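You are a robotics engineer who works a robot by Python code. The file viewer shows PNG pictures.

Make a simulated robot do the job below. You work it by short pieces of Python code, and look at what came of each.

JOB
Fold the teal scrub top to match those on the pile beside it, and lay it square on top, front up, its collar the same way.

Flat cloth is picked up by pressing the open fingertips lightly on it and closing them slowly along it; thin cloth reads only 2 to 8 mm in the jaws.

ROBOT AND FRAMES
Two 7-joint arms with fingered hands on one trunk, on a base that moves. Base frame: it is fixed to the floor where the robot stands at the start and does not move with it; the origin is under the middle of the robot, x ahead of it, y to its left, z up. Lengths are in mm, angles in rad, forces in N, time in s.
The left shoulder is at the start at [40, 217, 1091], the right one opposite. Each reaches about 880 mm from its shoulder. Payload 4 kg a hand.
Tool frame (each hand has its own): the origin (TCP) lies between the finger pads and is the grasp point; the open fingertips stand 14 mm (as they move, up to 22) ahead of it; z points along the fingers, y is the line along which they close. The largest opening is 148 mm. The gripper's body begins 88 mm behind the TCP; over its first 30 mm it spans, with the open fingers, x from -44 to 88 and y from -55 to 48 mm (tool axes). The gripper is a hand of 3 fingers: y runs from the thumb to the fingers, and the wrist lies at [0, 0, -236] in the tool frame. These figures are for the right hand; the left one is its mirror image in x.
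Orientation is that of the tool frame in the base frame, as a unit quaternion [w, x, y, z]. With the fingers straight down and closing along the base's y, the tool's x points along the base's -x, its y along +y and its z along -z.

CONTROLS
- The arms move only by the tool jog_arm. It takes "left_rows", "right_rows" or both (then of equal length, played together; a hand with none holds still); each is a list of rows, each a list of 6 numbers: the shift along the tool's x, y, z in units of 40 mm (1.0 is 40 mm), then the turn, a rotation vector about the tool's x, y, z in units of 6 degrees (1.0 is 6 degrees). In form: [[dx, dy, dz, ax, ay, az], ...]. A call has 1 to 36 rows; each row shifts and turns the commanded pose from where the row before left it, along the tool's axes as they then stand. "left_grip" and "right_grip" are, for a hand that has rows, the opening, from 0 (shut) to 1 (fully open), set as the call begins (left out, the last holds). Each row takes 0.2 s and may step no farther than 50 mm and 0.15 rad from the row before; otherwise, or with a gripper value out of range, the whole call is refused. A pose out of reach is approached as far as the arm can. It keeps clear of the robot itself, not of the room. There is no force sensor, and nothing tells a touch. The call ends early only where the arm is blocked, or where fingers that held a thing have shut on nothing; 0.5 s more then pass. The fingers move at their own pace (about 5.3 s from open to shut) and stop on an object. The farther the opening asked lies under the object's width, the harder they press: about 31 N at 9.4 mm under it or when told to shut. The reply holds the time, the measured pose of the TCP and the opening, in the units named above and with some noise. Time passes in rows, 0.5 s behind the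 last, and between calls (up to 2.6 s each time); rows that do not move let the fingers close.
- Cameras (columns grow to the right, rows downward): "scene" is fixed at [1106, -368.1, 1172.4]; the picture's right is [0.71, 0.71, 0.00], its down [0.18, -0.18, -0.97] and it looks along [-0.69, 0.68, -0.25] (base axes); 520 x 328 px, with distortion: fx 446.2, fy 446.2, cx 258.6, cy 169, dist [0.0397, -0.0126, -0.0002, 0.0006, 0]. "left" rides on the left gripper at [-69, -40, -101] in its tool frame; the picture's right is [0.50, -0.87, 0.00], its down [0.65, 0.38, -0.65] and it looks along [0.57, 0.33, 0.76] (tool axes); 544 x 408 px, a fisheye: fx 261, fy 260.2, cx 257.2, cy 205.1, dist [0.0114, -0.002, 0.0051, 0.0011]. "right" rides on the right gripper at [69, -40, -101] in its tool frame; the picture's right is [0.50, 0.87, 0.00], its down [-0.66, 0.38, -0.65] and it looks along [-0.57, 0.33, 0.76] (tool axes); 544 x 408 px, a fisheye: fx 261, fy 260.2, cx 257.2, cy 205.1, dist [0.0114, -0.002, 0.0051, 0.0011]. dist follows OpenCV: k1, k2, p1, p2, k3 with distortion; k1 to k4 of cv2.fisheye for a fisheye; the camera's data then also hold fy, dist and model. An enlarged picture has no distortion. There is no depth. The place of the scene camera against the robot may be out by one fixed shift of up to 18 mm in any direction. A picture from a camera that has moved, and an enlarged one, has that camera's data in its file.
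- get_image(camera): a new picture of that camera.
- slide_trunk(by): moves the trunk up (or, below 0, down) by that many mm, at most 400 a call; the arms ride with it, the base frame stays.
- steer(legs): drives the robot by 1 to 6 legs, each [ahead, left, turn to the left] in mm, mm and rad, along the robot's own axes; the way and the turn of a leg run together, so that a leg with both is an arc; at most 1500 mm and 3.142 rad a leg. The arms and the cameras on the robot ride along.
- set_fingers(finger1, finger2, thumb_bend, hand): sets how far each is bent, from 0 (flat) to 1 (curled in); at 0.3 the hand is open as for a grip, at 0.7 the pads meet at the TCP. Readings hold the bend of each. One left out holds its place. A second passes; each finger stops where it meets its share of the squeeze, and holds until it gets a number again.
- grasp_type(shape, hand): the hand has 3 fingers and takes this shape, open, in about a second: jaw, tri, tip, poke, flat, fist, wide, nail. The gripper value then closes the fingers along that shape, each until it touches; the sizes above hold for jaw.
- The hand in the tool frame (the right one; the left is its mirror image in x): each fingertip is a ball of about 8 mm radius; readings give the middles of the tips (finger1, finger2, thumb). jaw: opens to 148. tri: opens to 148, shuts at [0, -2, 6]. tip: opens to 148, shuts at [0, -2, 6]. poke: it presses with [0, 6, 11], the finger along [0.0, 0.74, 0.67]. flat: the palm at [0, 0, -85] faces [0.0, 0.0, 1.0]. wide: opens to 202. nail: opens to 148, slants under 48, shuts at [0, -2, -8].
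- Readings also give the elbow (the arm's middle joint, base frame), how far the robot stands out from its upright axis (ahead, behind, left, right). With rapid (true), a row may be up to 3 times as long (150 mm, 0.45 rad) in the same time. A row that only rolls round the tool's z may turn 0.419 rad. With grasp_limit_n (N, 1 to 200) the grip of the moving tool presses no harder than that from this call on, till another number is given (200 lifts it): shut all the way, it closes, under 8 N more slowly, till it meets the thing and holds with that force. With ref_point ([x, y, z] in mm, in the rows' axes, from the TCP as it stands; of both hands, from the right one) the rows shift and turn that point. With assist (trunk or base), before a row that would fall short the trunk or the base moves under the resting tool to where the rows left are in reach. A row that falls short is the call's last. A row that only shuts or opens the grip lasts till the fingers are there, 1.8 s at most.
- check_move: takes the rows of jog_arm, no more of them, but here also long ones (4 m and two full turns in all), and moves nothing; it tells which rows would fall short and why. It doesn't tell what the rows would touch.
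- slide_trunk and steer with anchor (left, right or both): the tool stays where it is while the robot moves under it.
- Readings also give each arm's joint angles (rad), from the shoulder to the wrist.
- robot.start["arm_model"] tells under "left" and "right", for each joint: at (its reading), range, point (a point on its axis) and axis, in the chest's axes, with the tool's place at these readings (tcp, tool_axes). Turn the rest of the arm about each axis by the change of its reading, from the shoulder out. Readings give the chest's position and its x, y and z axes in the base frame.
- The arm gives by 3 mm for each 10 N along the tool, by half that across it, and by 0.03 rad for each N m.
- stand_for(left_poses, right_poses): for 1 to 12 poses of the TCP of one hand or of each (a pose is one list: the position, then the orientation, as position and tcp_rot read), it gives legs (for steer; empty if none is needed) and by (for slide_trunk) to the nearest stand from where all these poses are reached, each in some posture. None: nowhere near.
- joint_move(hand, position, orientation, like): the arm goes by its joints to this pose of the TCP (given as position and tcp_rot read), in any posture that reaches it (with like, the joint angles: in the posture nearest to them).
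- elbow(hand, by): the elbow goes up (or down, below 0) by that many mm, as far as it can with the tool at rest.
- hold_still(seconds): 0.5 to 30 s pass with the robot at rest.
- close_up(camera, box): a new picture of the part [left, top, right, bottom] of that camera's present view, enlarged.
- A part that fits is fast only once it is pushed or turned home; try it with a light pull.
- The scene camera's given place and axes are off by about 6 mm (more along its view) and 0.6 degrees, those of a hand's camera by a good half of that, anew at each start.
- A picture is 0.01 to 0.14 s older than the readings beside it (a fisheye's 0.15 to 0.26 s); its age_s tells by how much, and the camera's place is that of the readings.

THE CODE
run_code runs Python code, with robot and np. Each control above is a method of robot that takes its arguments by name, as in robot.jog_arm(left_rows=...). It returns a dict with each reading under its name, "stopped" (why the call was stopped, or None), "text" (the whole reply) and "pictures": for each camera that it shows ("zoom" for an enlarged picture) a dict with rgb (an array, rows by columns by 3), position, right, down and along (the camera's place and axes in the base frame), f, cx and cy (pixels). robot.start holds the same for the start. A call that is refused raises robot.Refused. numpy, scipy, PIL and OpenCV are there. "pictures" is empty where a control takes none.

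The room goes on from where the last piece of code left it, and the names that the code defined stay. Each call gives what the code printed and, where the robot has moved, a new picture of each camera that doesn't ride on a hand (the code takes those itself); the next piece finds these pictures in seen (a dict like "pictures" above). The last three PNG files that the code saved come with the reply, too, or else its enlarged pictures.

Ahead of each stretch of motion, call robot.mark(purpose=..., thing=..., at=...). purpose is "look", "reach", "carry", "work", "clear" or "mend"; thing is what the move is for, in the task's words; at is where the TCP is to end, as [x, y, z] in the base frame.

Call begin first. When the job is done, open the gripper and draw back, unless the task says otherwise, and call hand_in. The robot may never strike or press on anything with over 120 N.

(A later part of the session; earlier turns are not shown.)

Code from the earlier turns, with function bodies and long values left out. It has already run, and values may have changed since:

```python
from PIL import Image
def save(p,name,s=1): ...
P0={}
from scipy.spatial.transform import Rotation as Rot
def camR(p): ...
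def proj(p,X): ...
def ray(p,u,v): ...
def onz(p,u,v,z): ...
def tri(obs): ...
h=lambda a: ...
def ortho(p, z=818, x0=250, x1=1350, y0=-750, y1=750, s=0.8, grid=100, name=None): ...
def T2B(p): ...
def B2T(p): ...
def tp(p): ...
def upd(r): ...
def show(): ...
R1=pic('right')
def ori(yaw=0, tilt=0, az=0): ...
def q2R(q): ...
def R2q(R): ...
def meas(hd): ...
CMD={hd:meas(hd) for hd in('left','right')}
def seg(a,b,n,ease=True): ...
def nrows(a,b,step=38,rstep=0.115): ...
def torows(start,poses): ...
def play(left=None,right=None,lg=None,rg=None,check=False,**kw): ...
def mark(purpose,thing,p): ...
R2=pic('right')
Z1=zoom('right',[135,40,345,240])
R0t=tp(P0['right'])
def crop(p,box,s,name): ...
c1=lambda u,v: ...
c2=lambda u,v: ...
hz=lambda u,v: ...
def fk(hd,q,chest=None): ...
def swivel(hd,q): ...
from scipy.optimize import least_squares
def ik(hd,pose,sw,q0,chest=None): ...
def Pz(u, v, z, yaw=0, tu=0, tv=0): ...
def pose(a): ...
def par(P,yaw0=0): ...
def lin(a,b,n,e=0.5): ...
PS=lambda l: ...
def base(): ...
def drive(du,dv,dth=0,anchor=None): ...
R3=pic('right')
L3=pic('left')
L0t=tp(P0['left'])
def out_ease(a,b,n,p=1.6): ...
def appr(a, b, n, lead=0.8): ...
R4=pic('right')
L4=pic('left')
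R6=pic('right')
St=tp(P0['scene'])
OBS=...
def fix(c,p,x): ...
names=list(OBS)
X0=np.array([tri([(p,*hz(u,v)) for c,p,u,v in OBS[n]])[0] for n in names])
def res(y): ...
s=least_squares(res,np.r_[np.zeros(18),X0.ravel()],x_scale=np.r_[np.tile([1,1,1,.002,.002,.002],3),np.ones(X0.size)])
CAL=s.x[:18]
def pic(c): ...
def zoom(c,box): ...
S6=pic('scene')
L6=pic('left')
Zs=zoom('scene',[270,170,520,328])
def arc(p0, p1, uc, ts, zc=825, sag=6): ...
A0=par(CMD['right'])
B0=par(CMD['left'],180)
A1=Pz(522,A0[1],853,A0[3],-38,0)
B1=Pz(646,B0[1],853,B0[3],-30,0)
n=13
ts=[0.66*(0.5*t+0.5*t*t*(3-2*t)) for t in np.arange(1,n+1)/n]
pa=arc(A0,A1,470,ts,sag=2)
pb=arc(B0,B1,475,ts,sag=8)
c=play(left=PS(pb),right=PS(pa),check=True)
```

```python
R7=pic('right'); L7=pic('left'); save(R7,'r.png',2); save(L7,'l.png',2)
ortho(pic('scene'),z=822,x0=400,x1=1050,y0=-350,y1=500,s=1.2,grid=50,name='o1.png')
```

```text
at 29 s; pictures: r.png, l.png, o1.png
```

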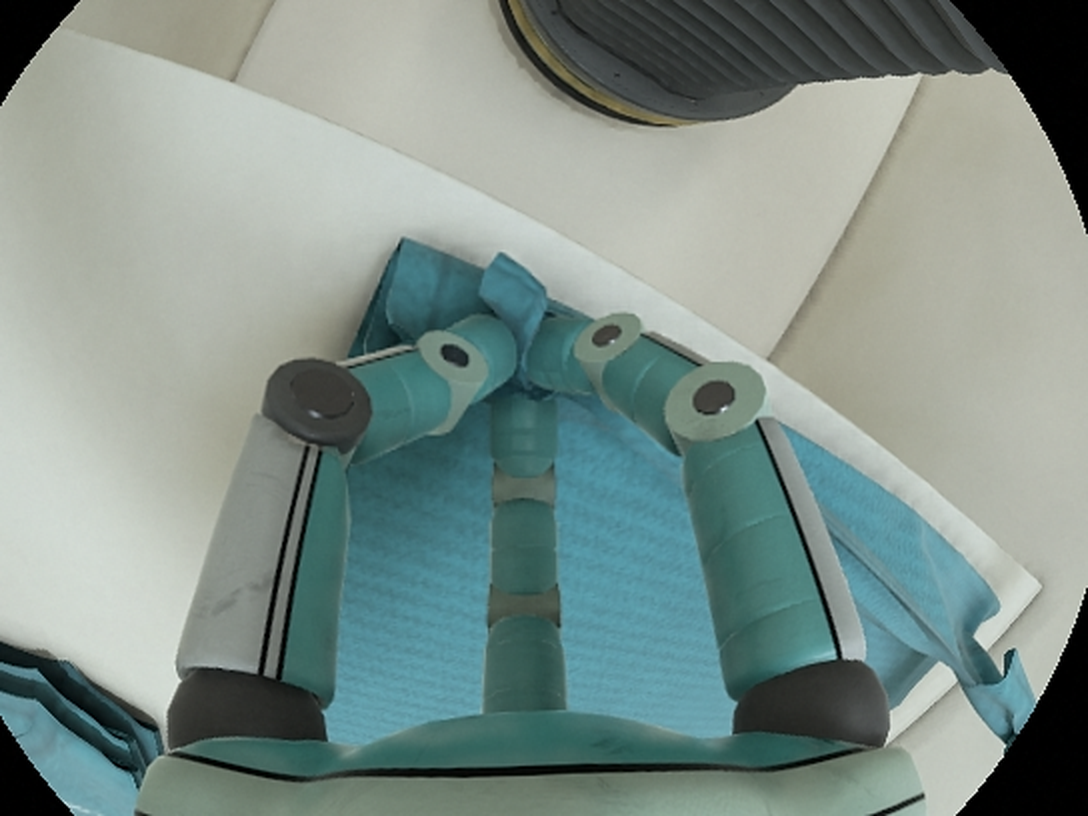

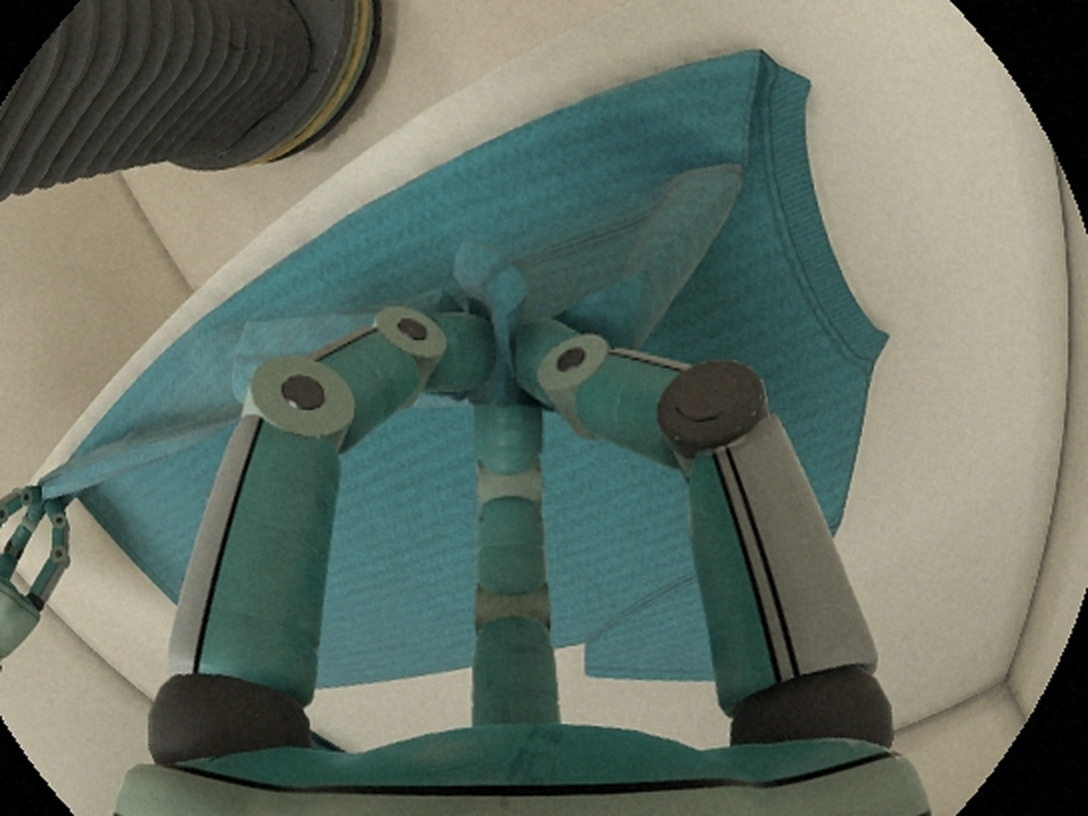

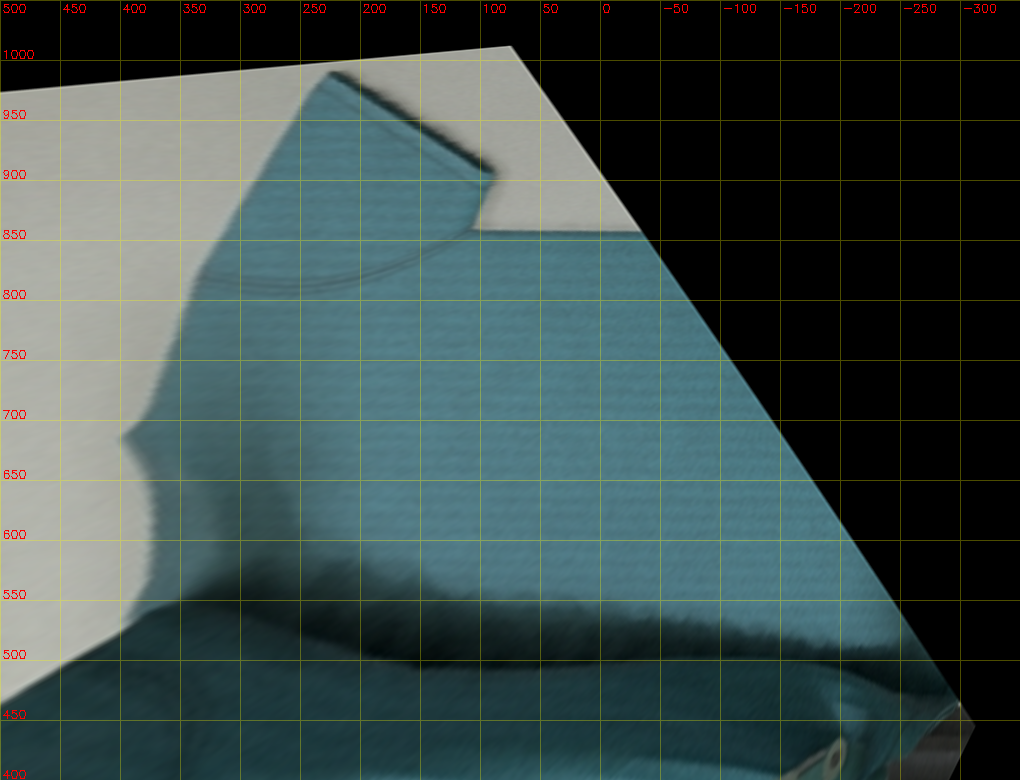

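```python
old={k:v for k,v in CMD.items()}
r=drive(236,40,0.007,anchor='both'); show()
for hd in CMD: print(hd,par(CMD[hd],180 if hd=='left' else 0).round(1))
L8=pic('left'); ortho(L8,z=830,x0=400,x1=1050,y0=-350,y1=500,s=1.2,grid=50,name='o1.png')
A0=par(CMD['right']); B0=par(CMD['left'],180)
A1=Pz(522,-264,853,0,-38,0); B1=Pz(646,232,853,180,-30,0)
n=9; ts=[(0.5*t+0.5*t*t*(3-2*t)) for t in np.arange(1,n+1)/n]
def arc2(p0,p1,uc,ts,**k):
    o=arc(p0,p1,uc,ts,**k)
    for x,t in zip(o,ts): x[4:6]=p0[4:6]+(p1[4:6]-p0[4:6])*t
    return o
pa=arc2(A0,A1,470,ts,sag=0); pb=arc2(B0,B1,475,ts,sag=0)
c=play(left=PS(pb),right=PS(pa),check=True)
```

```text
t 34.3 base uv [ 194. -105.] head 0.0 out [470.0, 280.0, 600.0, 500.0] chest z 1090.2 stopped None
left [552.9 229.4 979.7] w 1.5 elbow [ 416.  423. 1136.] q [1.794, 1.112, -1.447, 1.998, -2.18, 2.557, 1.518]
right [ 491.9 -267.4  883.9] w 3.0 elbow [ 527. -545. 1075.] q [1.497, 0.726, -1.398, 2.304, -1.948, 2.084, 2.485]
left [ 5.529e+02  2.294e+02  9.797e+02  1.797e+02 -1.310e+01  2.000e-01]
right [ 4.919e+02 -2.674e+02  8.839e+02 -5.000e-01 -1.670e+01  2.000e-01]
every row is in reach
left fingertips at the last pose, as now bent (base frame): [[586.0, 333.0, 853.0], [601.0, 335.0, 845.0], [592.0, 346.0, 848.0]]
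right fingertips at the last pose, as now bent (base frame): [[550.0, -165.0, 853.0], [564.0, -161.0, 843.0], [558.0, -178.0, 848.0]]
at 35 s; pictures: scene, o1.png
```

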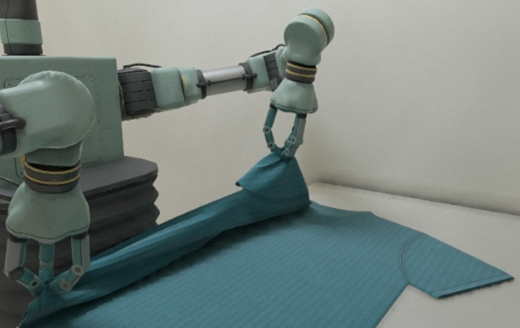

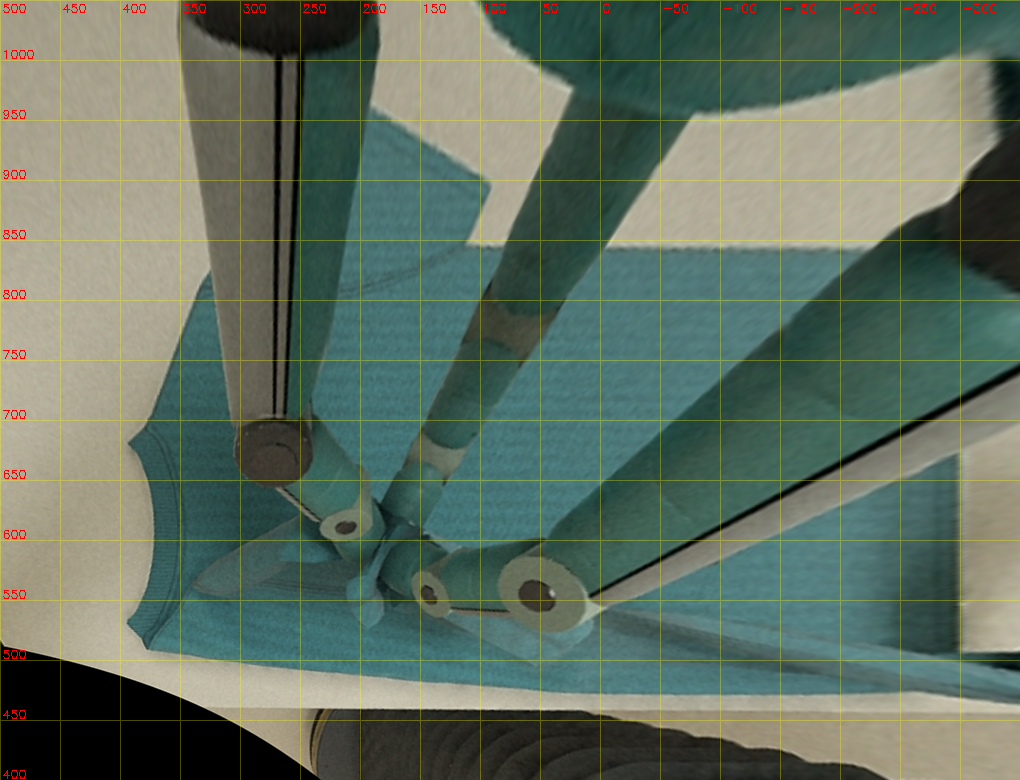

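```python
A1=Pz(520,-264,853,0,-38,0); B1=Pz(640,232,853,180,-30,0)
pa=arc2(A0,A1,470,ts,sag=0); pb=arc2(B0,B1,475,ts,sag=6)
r=play(left=PS(pb),right=PS(pa)); show()
R9=pic('right'); L9=pic('left'); save(R9,'r.png',2); save(L9,'l.png',2)
save(zoom('scene',[60,130,400,328]),'s.png',2)
```

```text
left err [-0.1 -0.2  0.1] rot [-0.1 -0.3 -0.1]
right err [-0.4 -0.4  0.1] rot [-0.2 -0.2 -0.1]
t 37.8 base uv [ 193. -105.] head 0.0 out [620.0, 280.0, 530.0, 470.0] chest z 1090.3 stopped None
left [639.9 231.8 853.1] w 1.5 elbow [ 503.  356. 1089.] q [1.574, 0.824, -1.677, 1.4, -2.203, 2.438, 1.237]
right [ 519.6 -264.4  853.1] w 3.0 elbow [ 543. -518. 1052.] q [1.443, 0.639, -1.553, 1.885, -1.822, 2.176, 2.108]
at 38 s; pictures: scene, r.png, l.png, s.png
```

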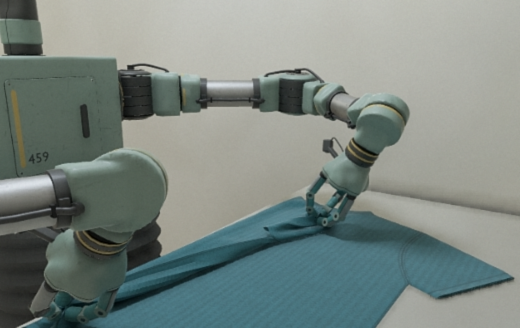

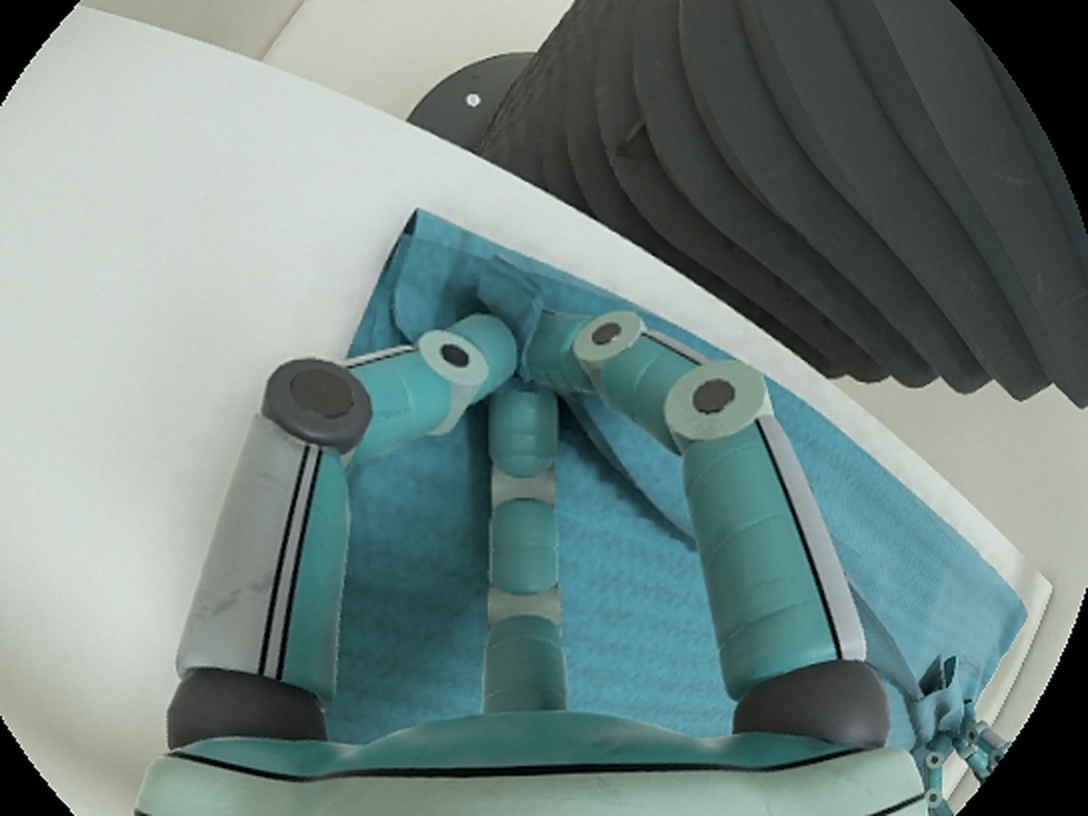

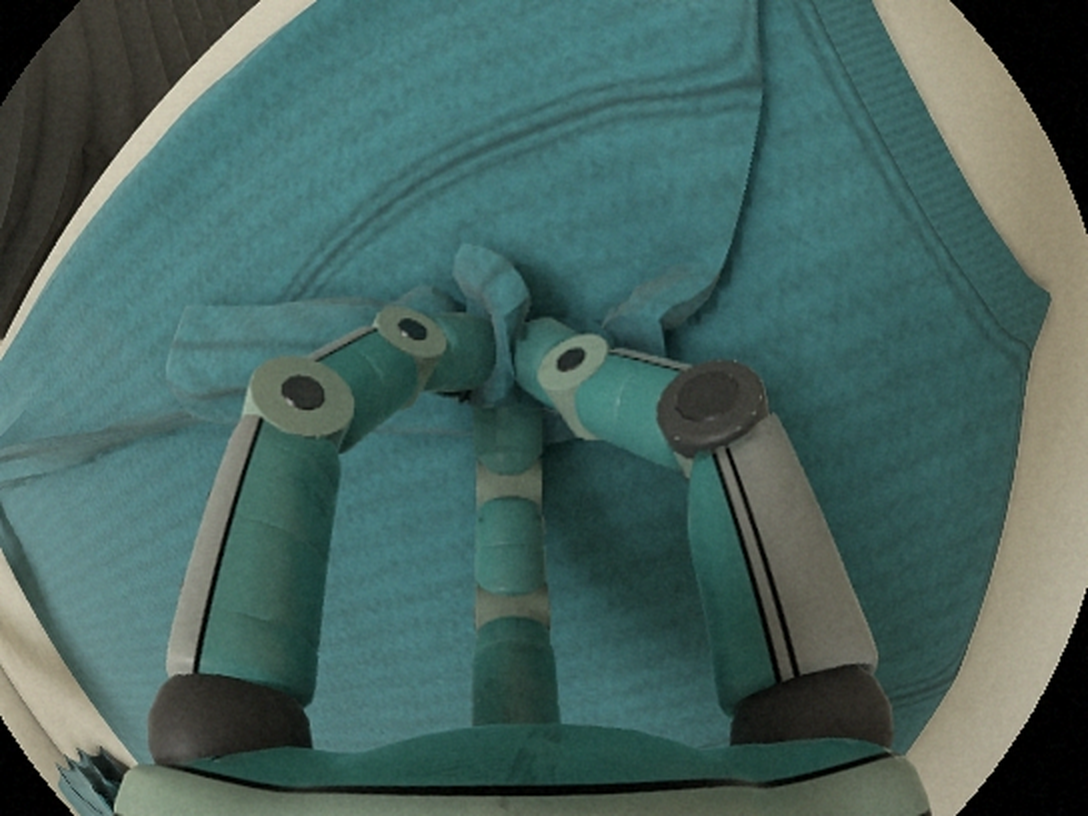

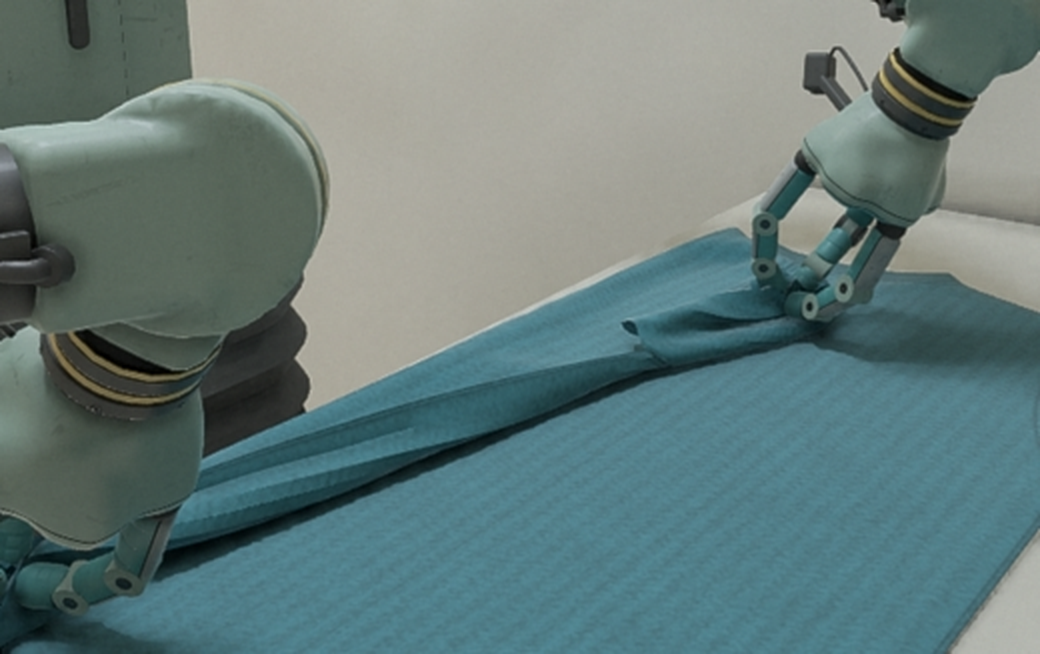

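```python
ortho(R9,z=830,x0=420,x1=900,y0=-380,y1=450,s=1.4,grid=50,name='o1.png')
ortho(L9,z=830,x0=420,x1=900,y0=-380,y1=450,s=1.4,grid=50,name='o2.png')
S9=zoom('scene',[0,130,520,328]); ortho(S9,z=830,x0=420,x1=900,y0=-380,y1=450,s=1.4,grid=50,name='o3.png')
for uv in [(417,208),(560,280),(745,365),(870,450),(960,530),(1027,612)]: print(onz(R9,*hz(*uv),828).round())
for uv in [(320,0),(230,70),(140,165),(60,275),(0,355)]: print('L',onz(L9,*hz(*uv),828).round())
print(onz(L9,*hz(1050,295),822).round())
```

```text
[ 484. -305.  828.]
[ 484. -257.  828.]
[ 477. -177.  828.]
[477. -78. 828.]
[483.  77. 828.]
[510. 410. 828.]
L [490. 223. 828.]
L [486. 178. 828.]
L [485. 116. 828.]
L [484.  24. 828.]
L [469. -98. 828.]
[686. 398. 822.]
at 38 s; pictures: o1.png, o2.png, o3.png
```

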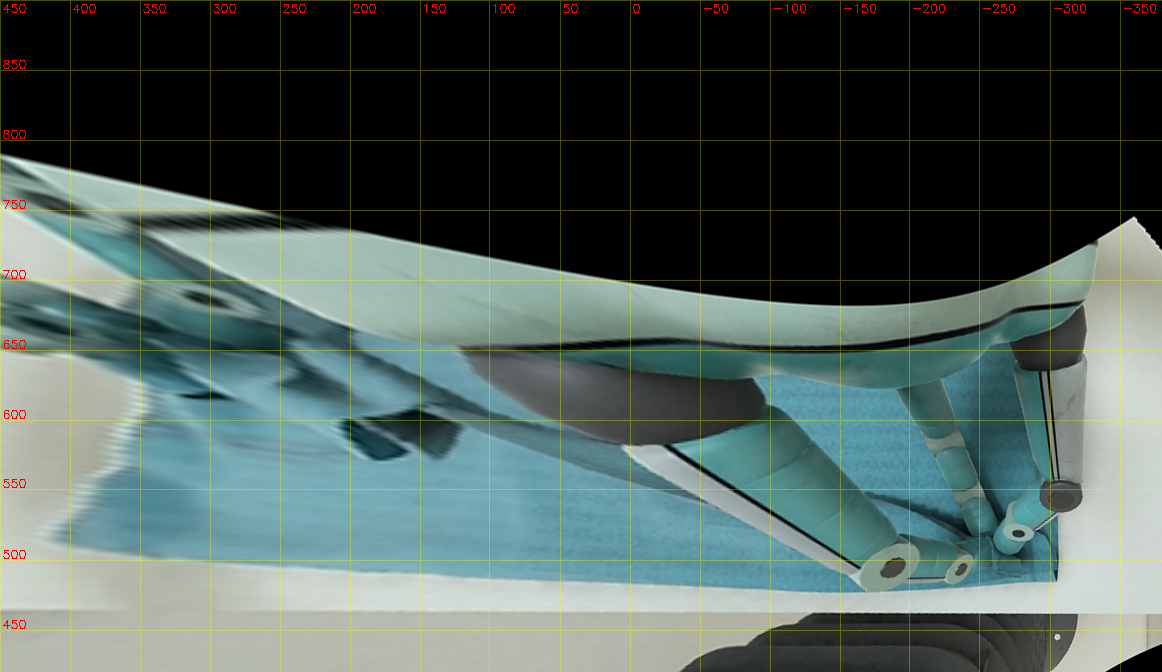

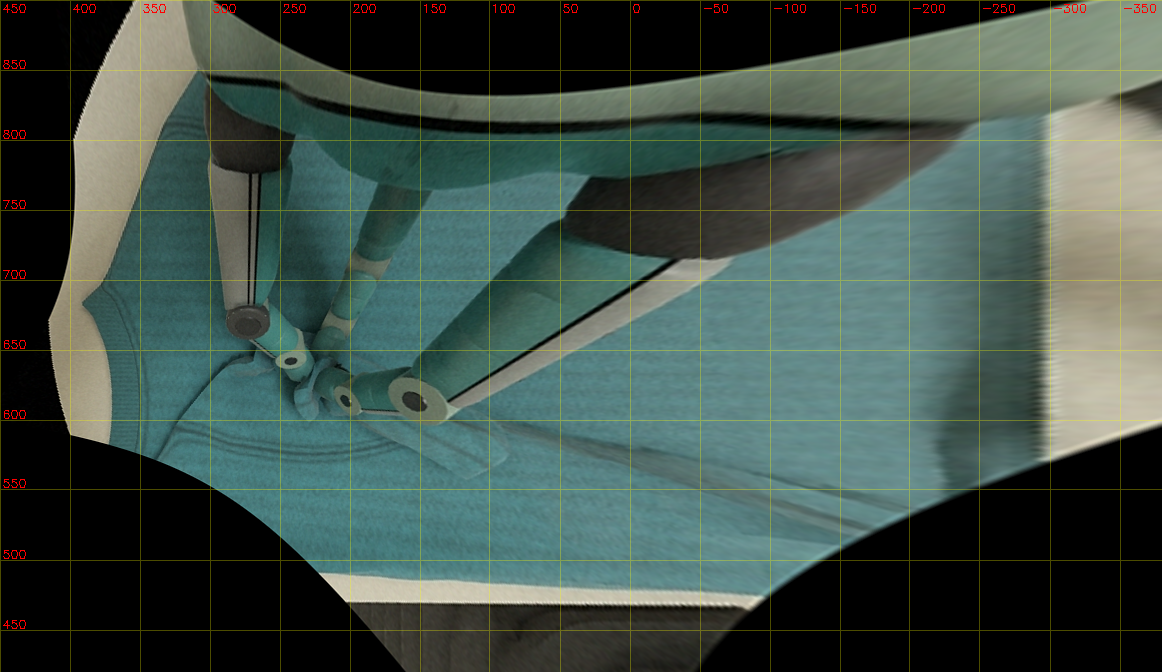

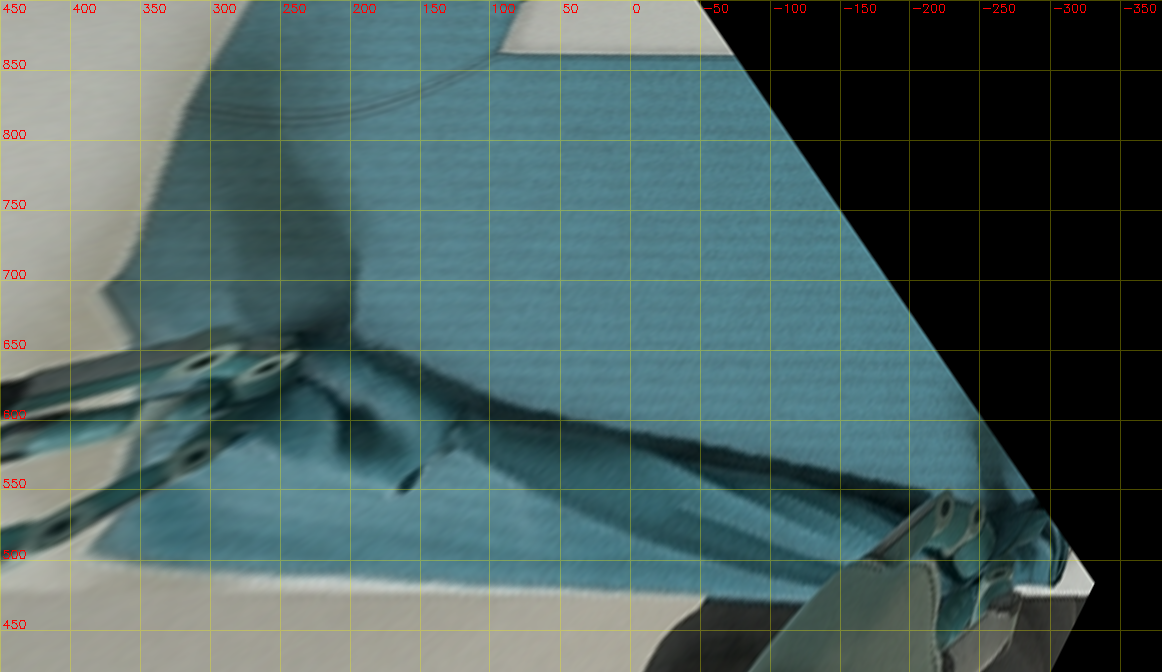

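```python
mark('mend','scrub top: set the near fold on its line',[625,232,851])
A0=par(CMD['right']); B0=par(CMD['left'],180)
Aa=Pz(464,-264,884,0,-34,0); Ba=Pz(458,232,1000,180,-10,0)
pa=lin(A0,Aa,10,0.6); pb=lin(B0,Ba,10,0.6)
for i,x in enumerate(pb): x[2]+=14*np.sin(np.pi*(i+1)/10)
c=play(left=PS(pb),right=PS(pa),check=True)
if 'every row' in c['text']:
    r=play(left=PS(pb),right=PS(pa)); show()
    save(zoom('scene',[60,110,400,328]),'s.png',2)
    L10=pic('left'); save(L10,'l.png',2); R10=pic('right'); save(R10,'r.png',2)
```

```text
every row is in reach
left fingertips at the last pose, as now bent (base frame): [[401.0, 300.0, 996.0], [418.0, 303.0, 994.0], [408.0, 313.0, 994.0]]
right fingertips at the last pose, as now bent (base frame): [[492.0, -176.0, 883.0], [507.0, -172.0, 876.0], [501.0, -188.0, 879.0]]
left err [-0.7  0.7 -0.5] rot [-0.1  0.  -0.2]
right err [0.2 0.1 0. ] rot [-0.1  0.1 -0.1]
t 40.5 base uv [ 193. -105.] head 0.0 out [460.0, 280.0, 630.0, 500.0] chest z 1090.2 stopped None
left [457.3 232.7 999.5] w 1.5 elbow [ 355.  452. 1132.] q [1.833, 1.292, -1.292, 2.321, -2.028, 2.592, 1.681]
right [ 464.2 -263.9  884. ] w 3.0 elbow [ 530. -536. 1053.] q [1.429, 0.698, -1.422, 2.162, -1.772, 2.136, 2.368]
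at 42 s; pictures: scene, s.png, l.png, r.png
```

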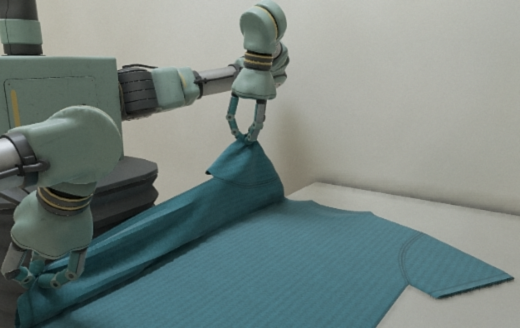

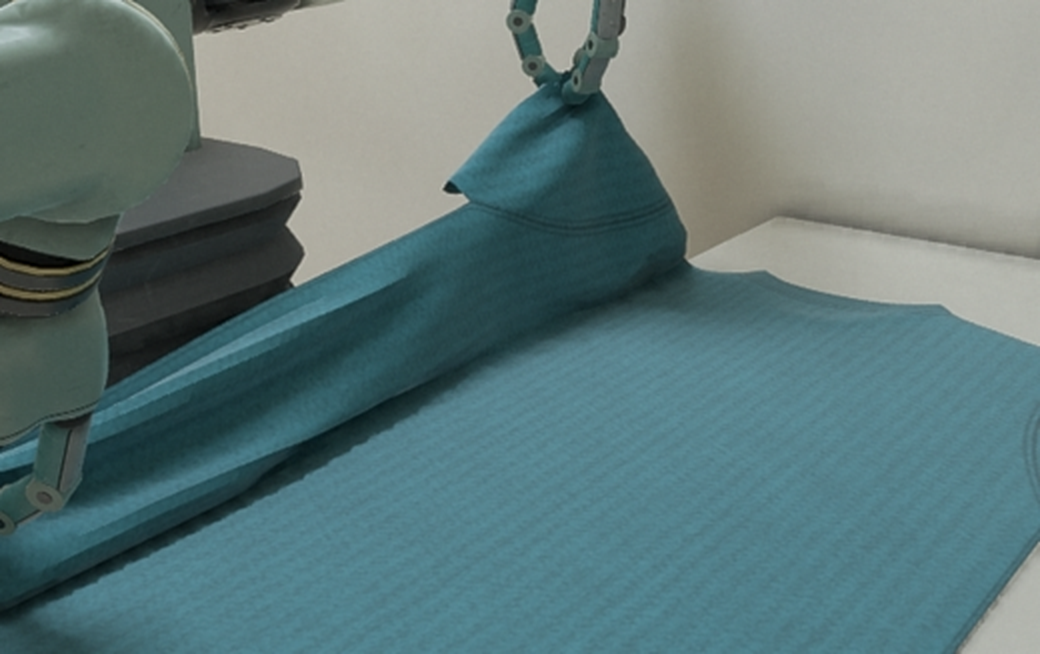

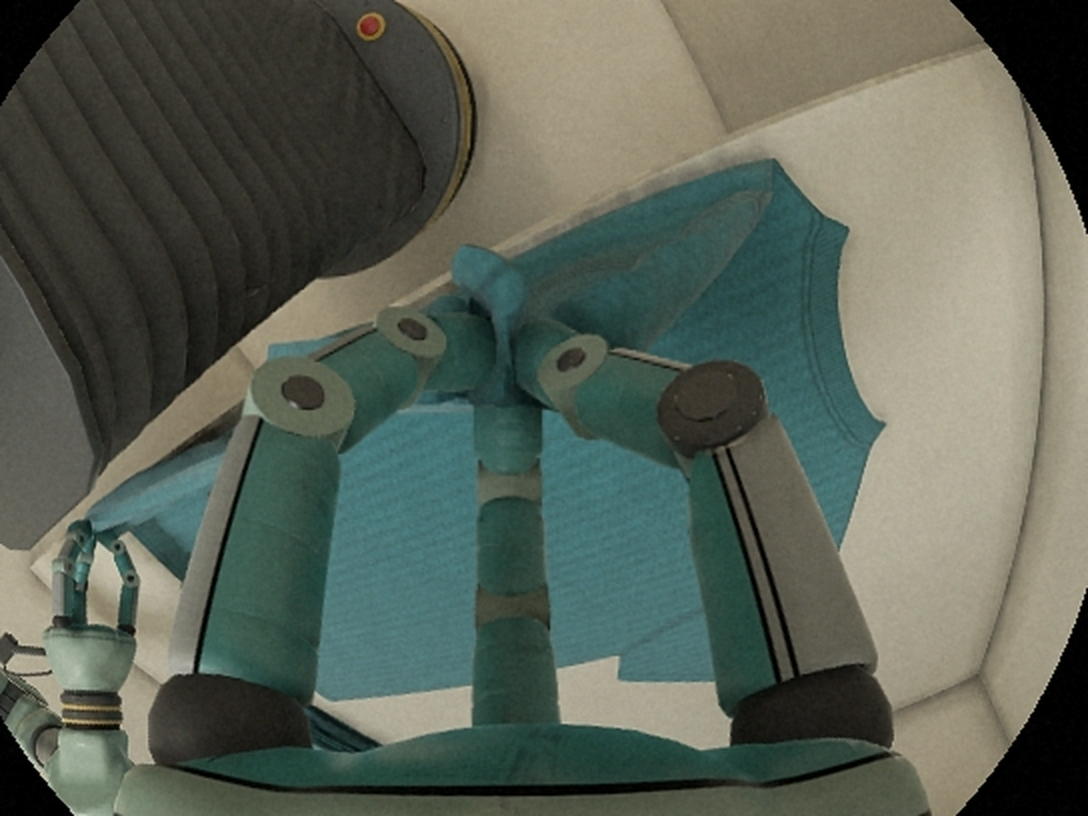

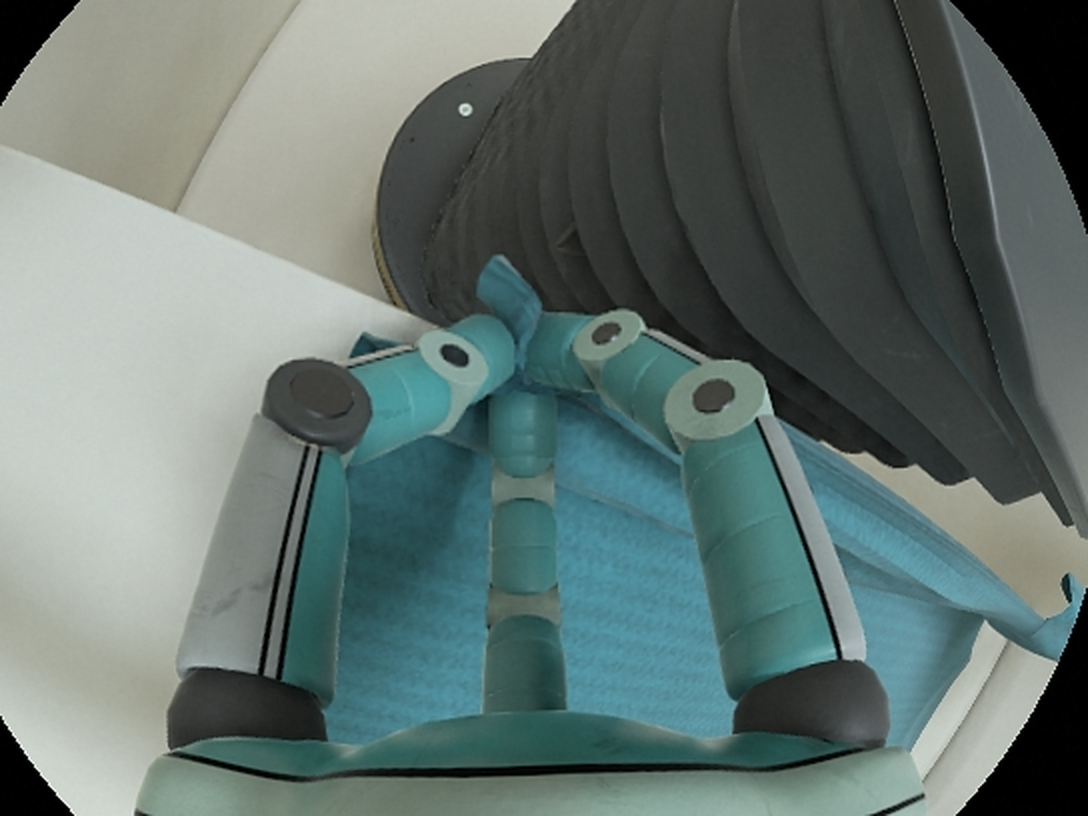

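```python
for uv in [(775,158),(700,178),(600,212),(540,245)]: print('L',onz(L10,*hz(*uv),826).round(),onz(L10,*hz(*uv),840).round())
print('collar',onz(L10,*hz(849,229),822).round(),onz(L10,*hz(885,423),822).round(),'hemF',onz(L10,*hz(331,700),822).round(),'pitF',onz(L10,*hz(618,656),822).round())
print('R',onz(R10,*hz(364,332),826).round(), onz(R10,*hz(364,332),835).round())
print('table edge',[onz(L10,*hz(*uv),818).round() for uv in [(730,132),(985,48)]],[onz(R10,*hz(*uv),818).round() for uv in [(175,211),(400,307)]])
```

```text
L [475. 366. 826.] [472. 362. 840.]
L [469. 322. 826.] [466. 319. 840.]
L [463. 265. 826.] [460. 265. 840.]
L [464. 227. 826.] [461. 229. 840.]
collar [533. 398. 822.] [685. 396. 822.] hemF [ 850. -310.  822.] pitF [858. 104. 822.]
R [ 469. -302.  826.] [ 469. -303.  835.]
table edge [array([454., 350., 818.]), array([460., 542., 818.])] [array([ 456., -386.,  818.]), array([ 456., -294.,  818.])]
at 42 s; pictures: none, as the robot has not moved
```

```python
mark('work','scrub top: fold the near side in',[626,232,851])
A0=par(CMD['right']); B0=par(CMD['left'],180)
A1=Pz(502,-264,850,0,-40,0); B1=Pz(626,232,851,180,-32,0)
n=11
pa=lin(A0,A1,n,0.5); pb=lin(B0,B1,n,0.5)
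for x in pb:
    t=(x[0]-B0[0])/(B1[0]-B0[0]); x[2]+=16*np.sin(np.pi*t**0.6)
for x in pa:
    t=(x[0]-A0[0])/(A1[0]-A0[0]); x[2]+=3*np.sin(np.pi*t)
c=play(left=PS(pb),right=PS(pa),check=True)
if 'every row' in c['text']:
    r=play(left=PS(pb),right=PS(pa)); show()
    R9=pic('right'); L9=pic('left')
    ortho(R9,z=828,x0=420,x1=900,y0=-380,y1=450,s=1.4,grid=50,name='o1.png')
    save(L9,'l.png',2)
    S9=zoom('scene',[60,130,400,328]); save(S9,'s.png',2)
```

```text
every row is in reach
left fingertips at the last pose, as now bent (base frame): [[566.0, 329.0, 851.0], [581.0, 332.0, 843.0], [571.0, 342.0, 846.0]]
right fingertips at the last pose, as now bent (base frame): [[529.0, -169.0, 850.0], [544.0, -166.0, 841.0], [539.0, -182.0, 846.0]]
left err [-0.5 -0.   0. ] rot [-0.1 -0.1 -0.1]
right err [ 0.2 -0.1  0.3] rot [-0.1 -0.1 -0.2]
t 44.3 base uv [ 193. -105.] head 0.0 out [610.0, 280.0, 540.0, 480.0] chest z 1090.3 stopped None
left [625.5 232.  851. ] w 1.5 elbow [ 500.  360. 1087.] q [1.569, 0.838, -1.691, 1.431, -2.19, 2.457, 1.243]
right [ 502.2 -264.1  850.3] w 3.2 elbow [ 539. -521. 1043.] q [1.412, 0.651, -1.541, 1.927, -1.801, 2.168, 2.147]
at 44 s; pictures: scene, o1.png, l.png, s.png
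```

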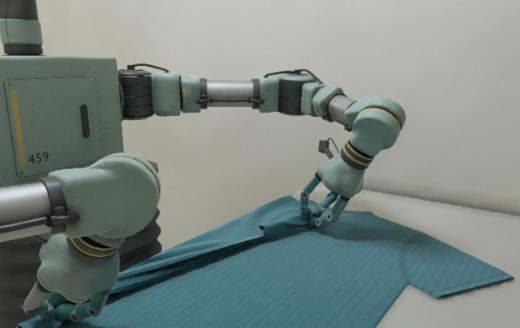

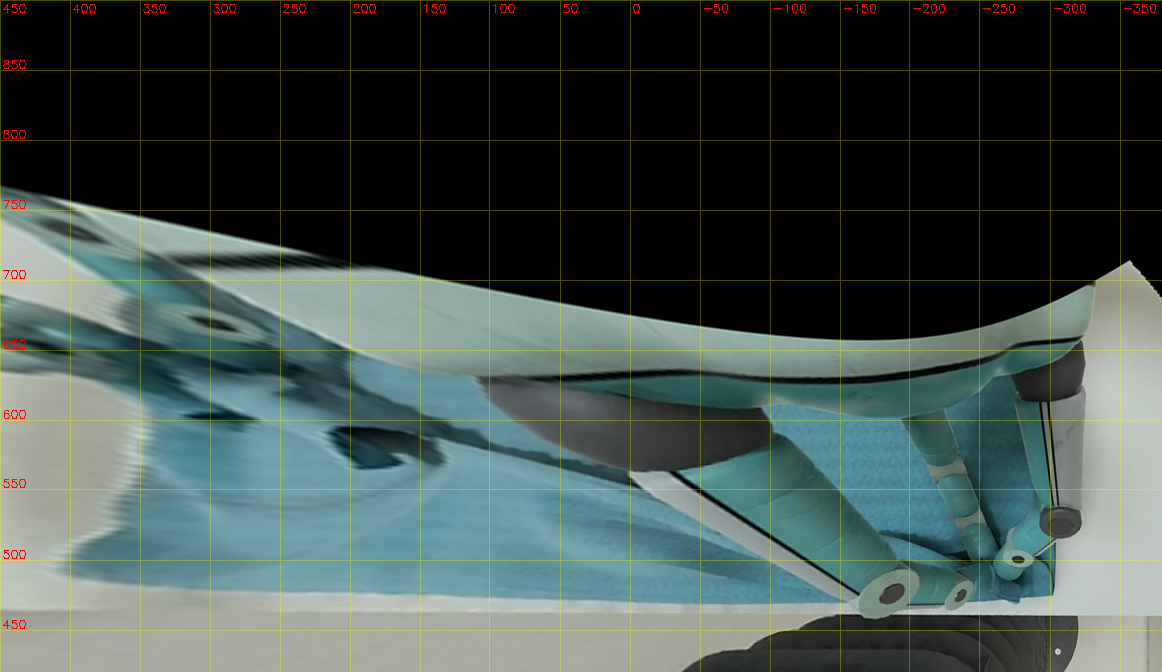

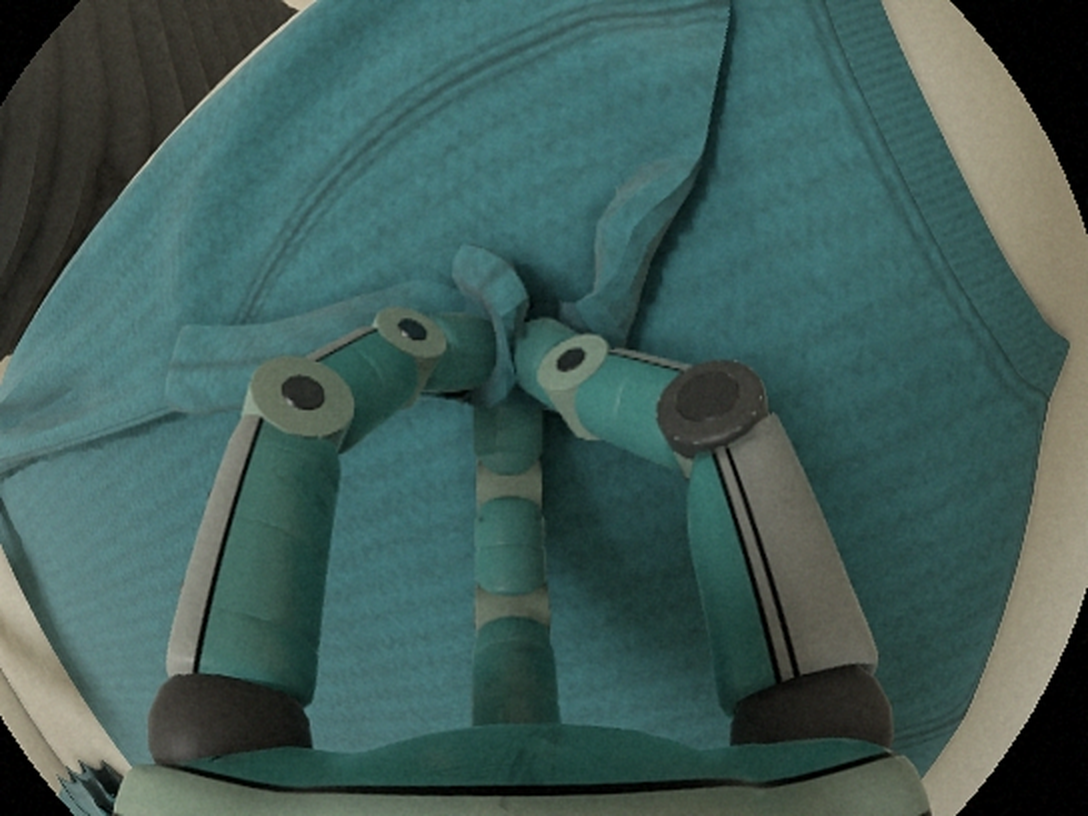

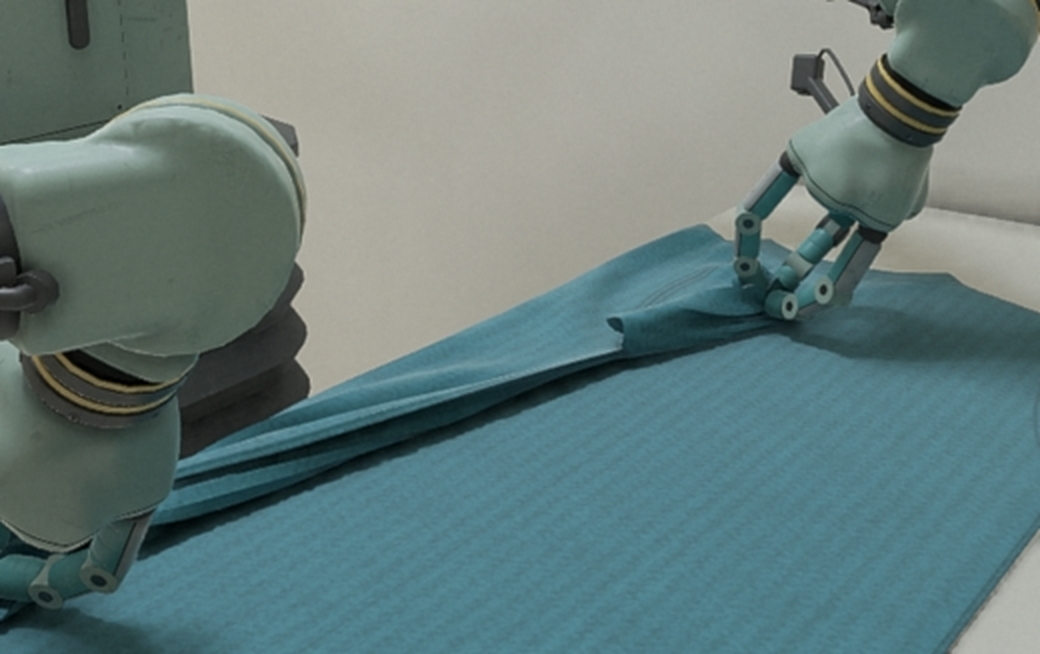

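```python
mark('clear','scrub top: near flap',[650,232,866])
A0=par(CMD['right']); B0=par(CMD['left'],180)
A1=A0+[18,0,15,0,0,0]; B1=B0+[18,0,13,0,0,0]
r=play(left=PS(lin(B0,B1,8,0)),right=PS(lin(A0,A1,8,0)),lg=0.34,rg=0.34); show()
R9=pic('right'); L9=pic('left'); save(R9,'r.png',2); save(L9,'l.png',2)
S9=zoom('scene',[0,130,400,328]); save(S9,'s.png',2)
```

```text
left err [-0.8 -0.4  0.2] rot [-0.1 -0.1 -0.1]
right err [ 0.6 -0.3  0.5] rot [-0.2 -0.1 -0.1]
t 46.5 base uv [ 194. -105.] head 0.0 out [630.0, 280.0, 530.0, 470.0] chest z 1090.2 stopped None
left [643.2 231.6 864.2] w 51.5 elbow [ 511.  348. 1099.] q [1.618, 0.792, -1.733, 1.342, -2.19, 2.485, 1.173]
right [ 520.6 -264.3  865.5] w 50.0 elbow [ 545. -516. 1058.] q [1.464, 0.634, -1.557, 1.857, -1.791, 2.211, 2.077]
at 47 s; pictures: scene, r.png, l.png, s.png
```

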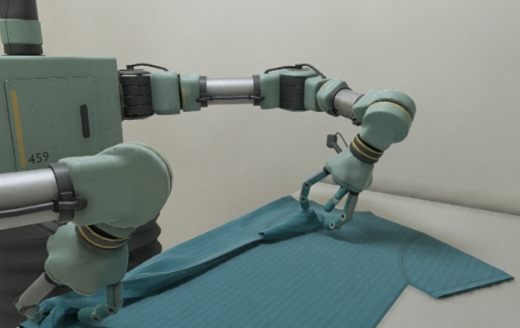

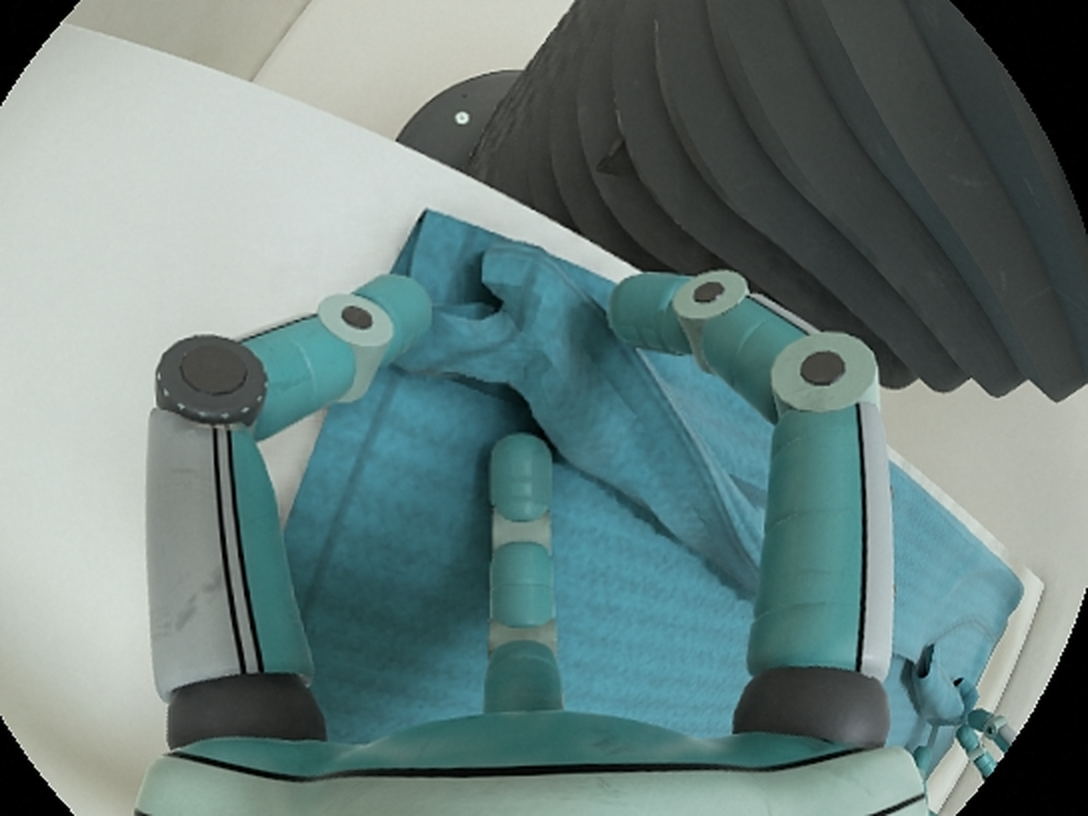

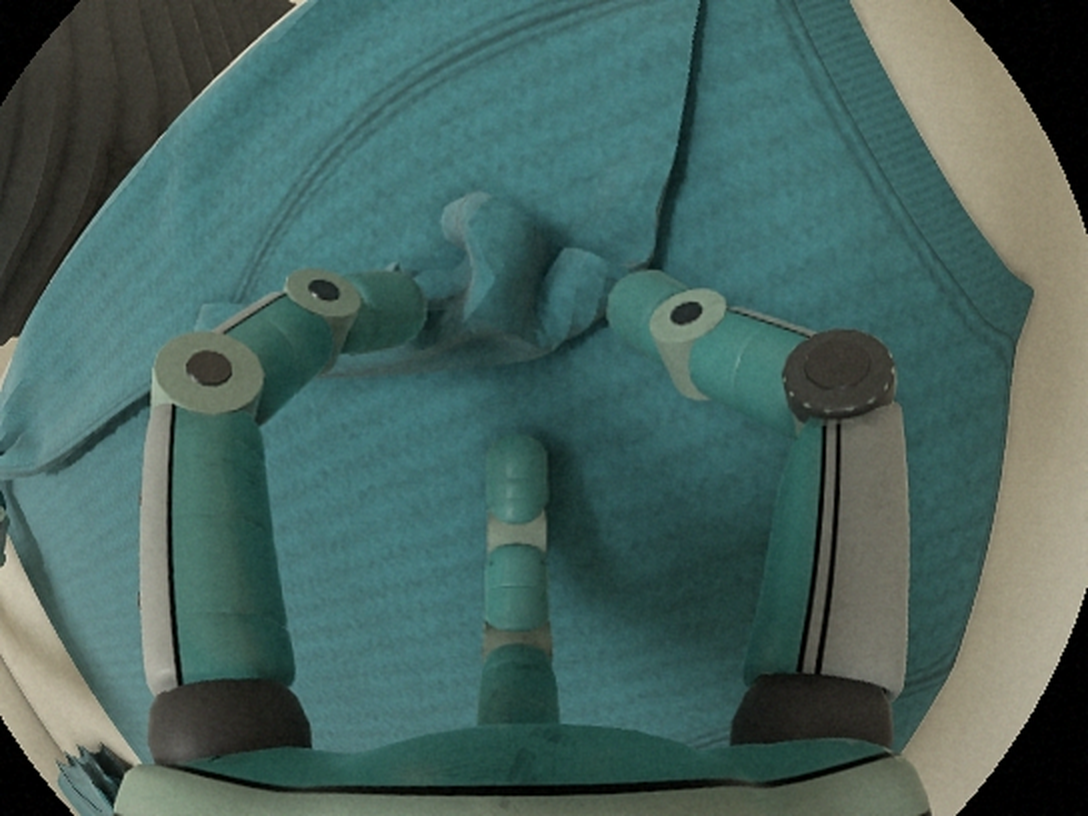

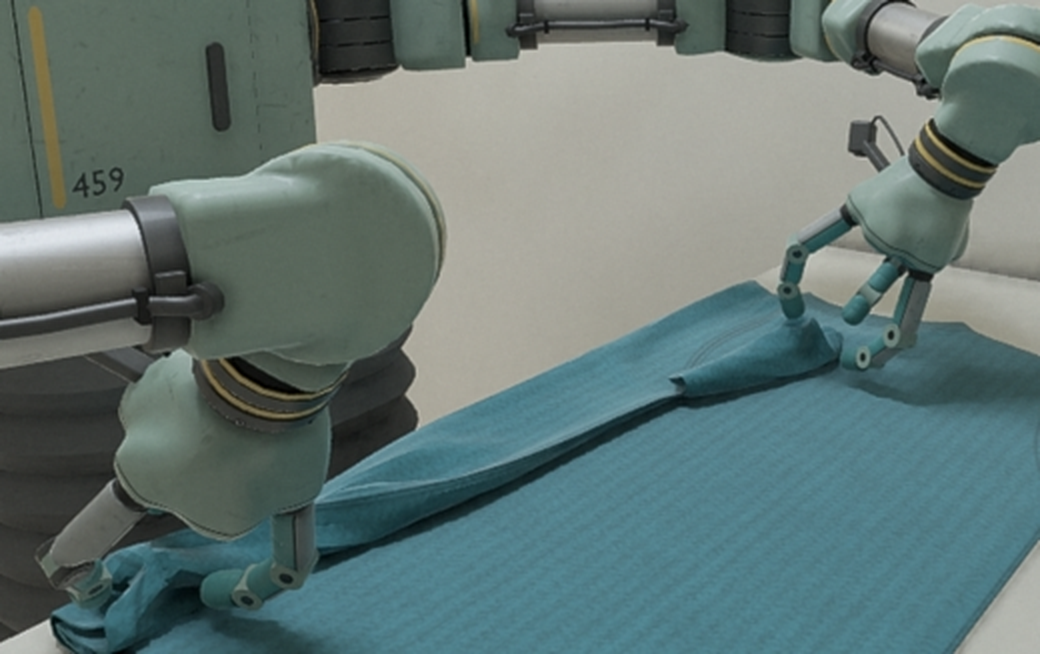

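```python
ZR=zoom('right',[170,80,390,290]); save(ZR,'r.png',2)
ZL=zoom('left',[90,70,350,230]); save(ZL,'l.png',2)
ZS1=zoom('scene',[250,190,350,255]); ZS2=zoom('scene',[0,265,130,328])
a=Image.fromarray(ZS1['rgb']).resize((1040,656),Image.LANCZOS); b=Image.fromarray(ZS2['rgb']).resize((1040,656),Image.LANCZOS)
im=Image.new('RGB',(1040,1312)); im.paste(a,(0,0)); im.paste(b,(0,656)); im.save('s.png'); print(ZS1['rgb'].shape,ZS2['rgb'].shape)
```

```text
(327, 520, 3) (327, 520, 3)
at 47 s; pictures: r.png, l.png, s.png
```

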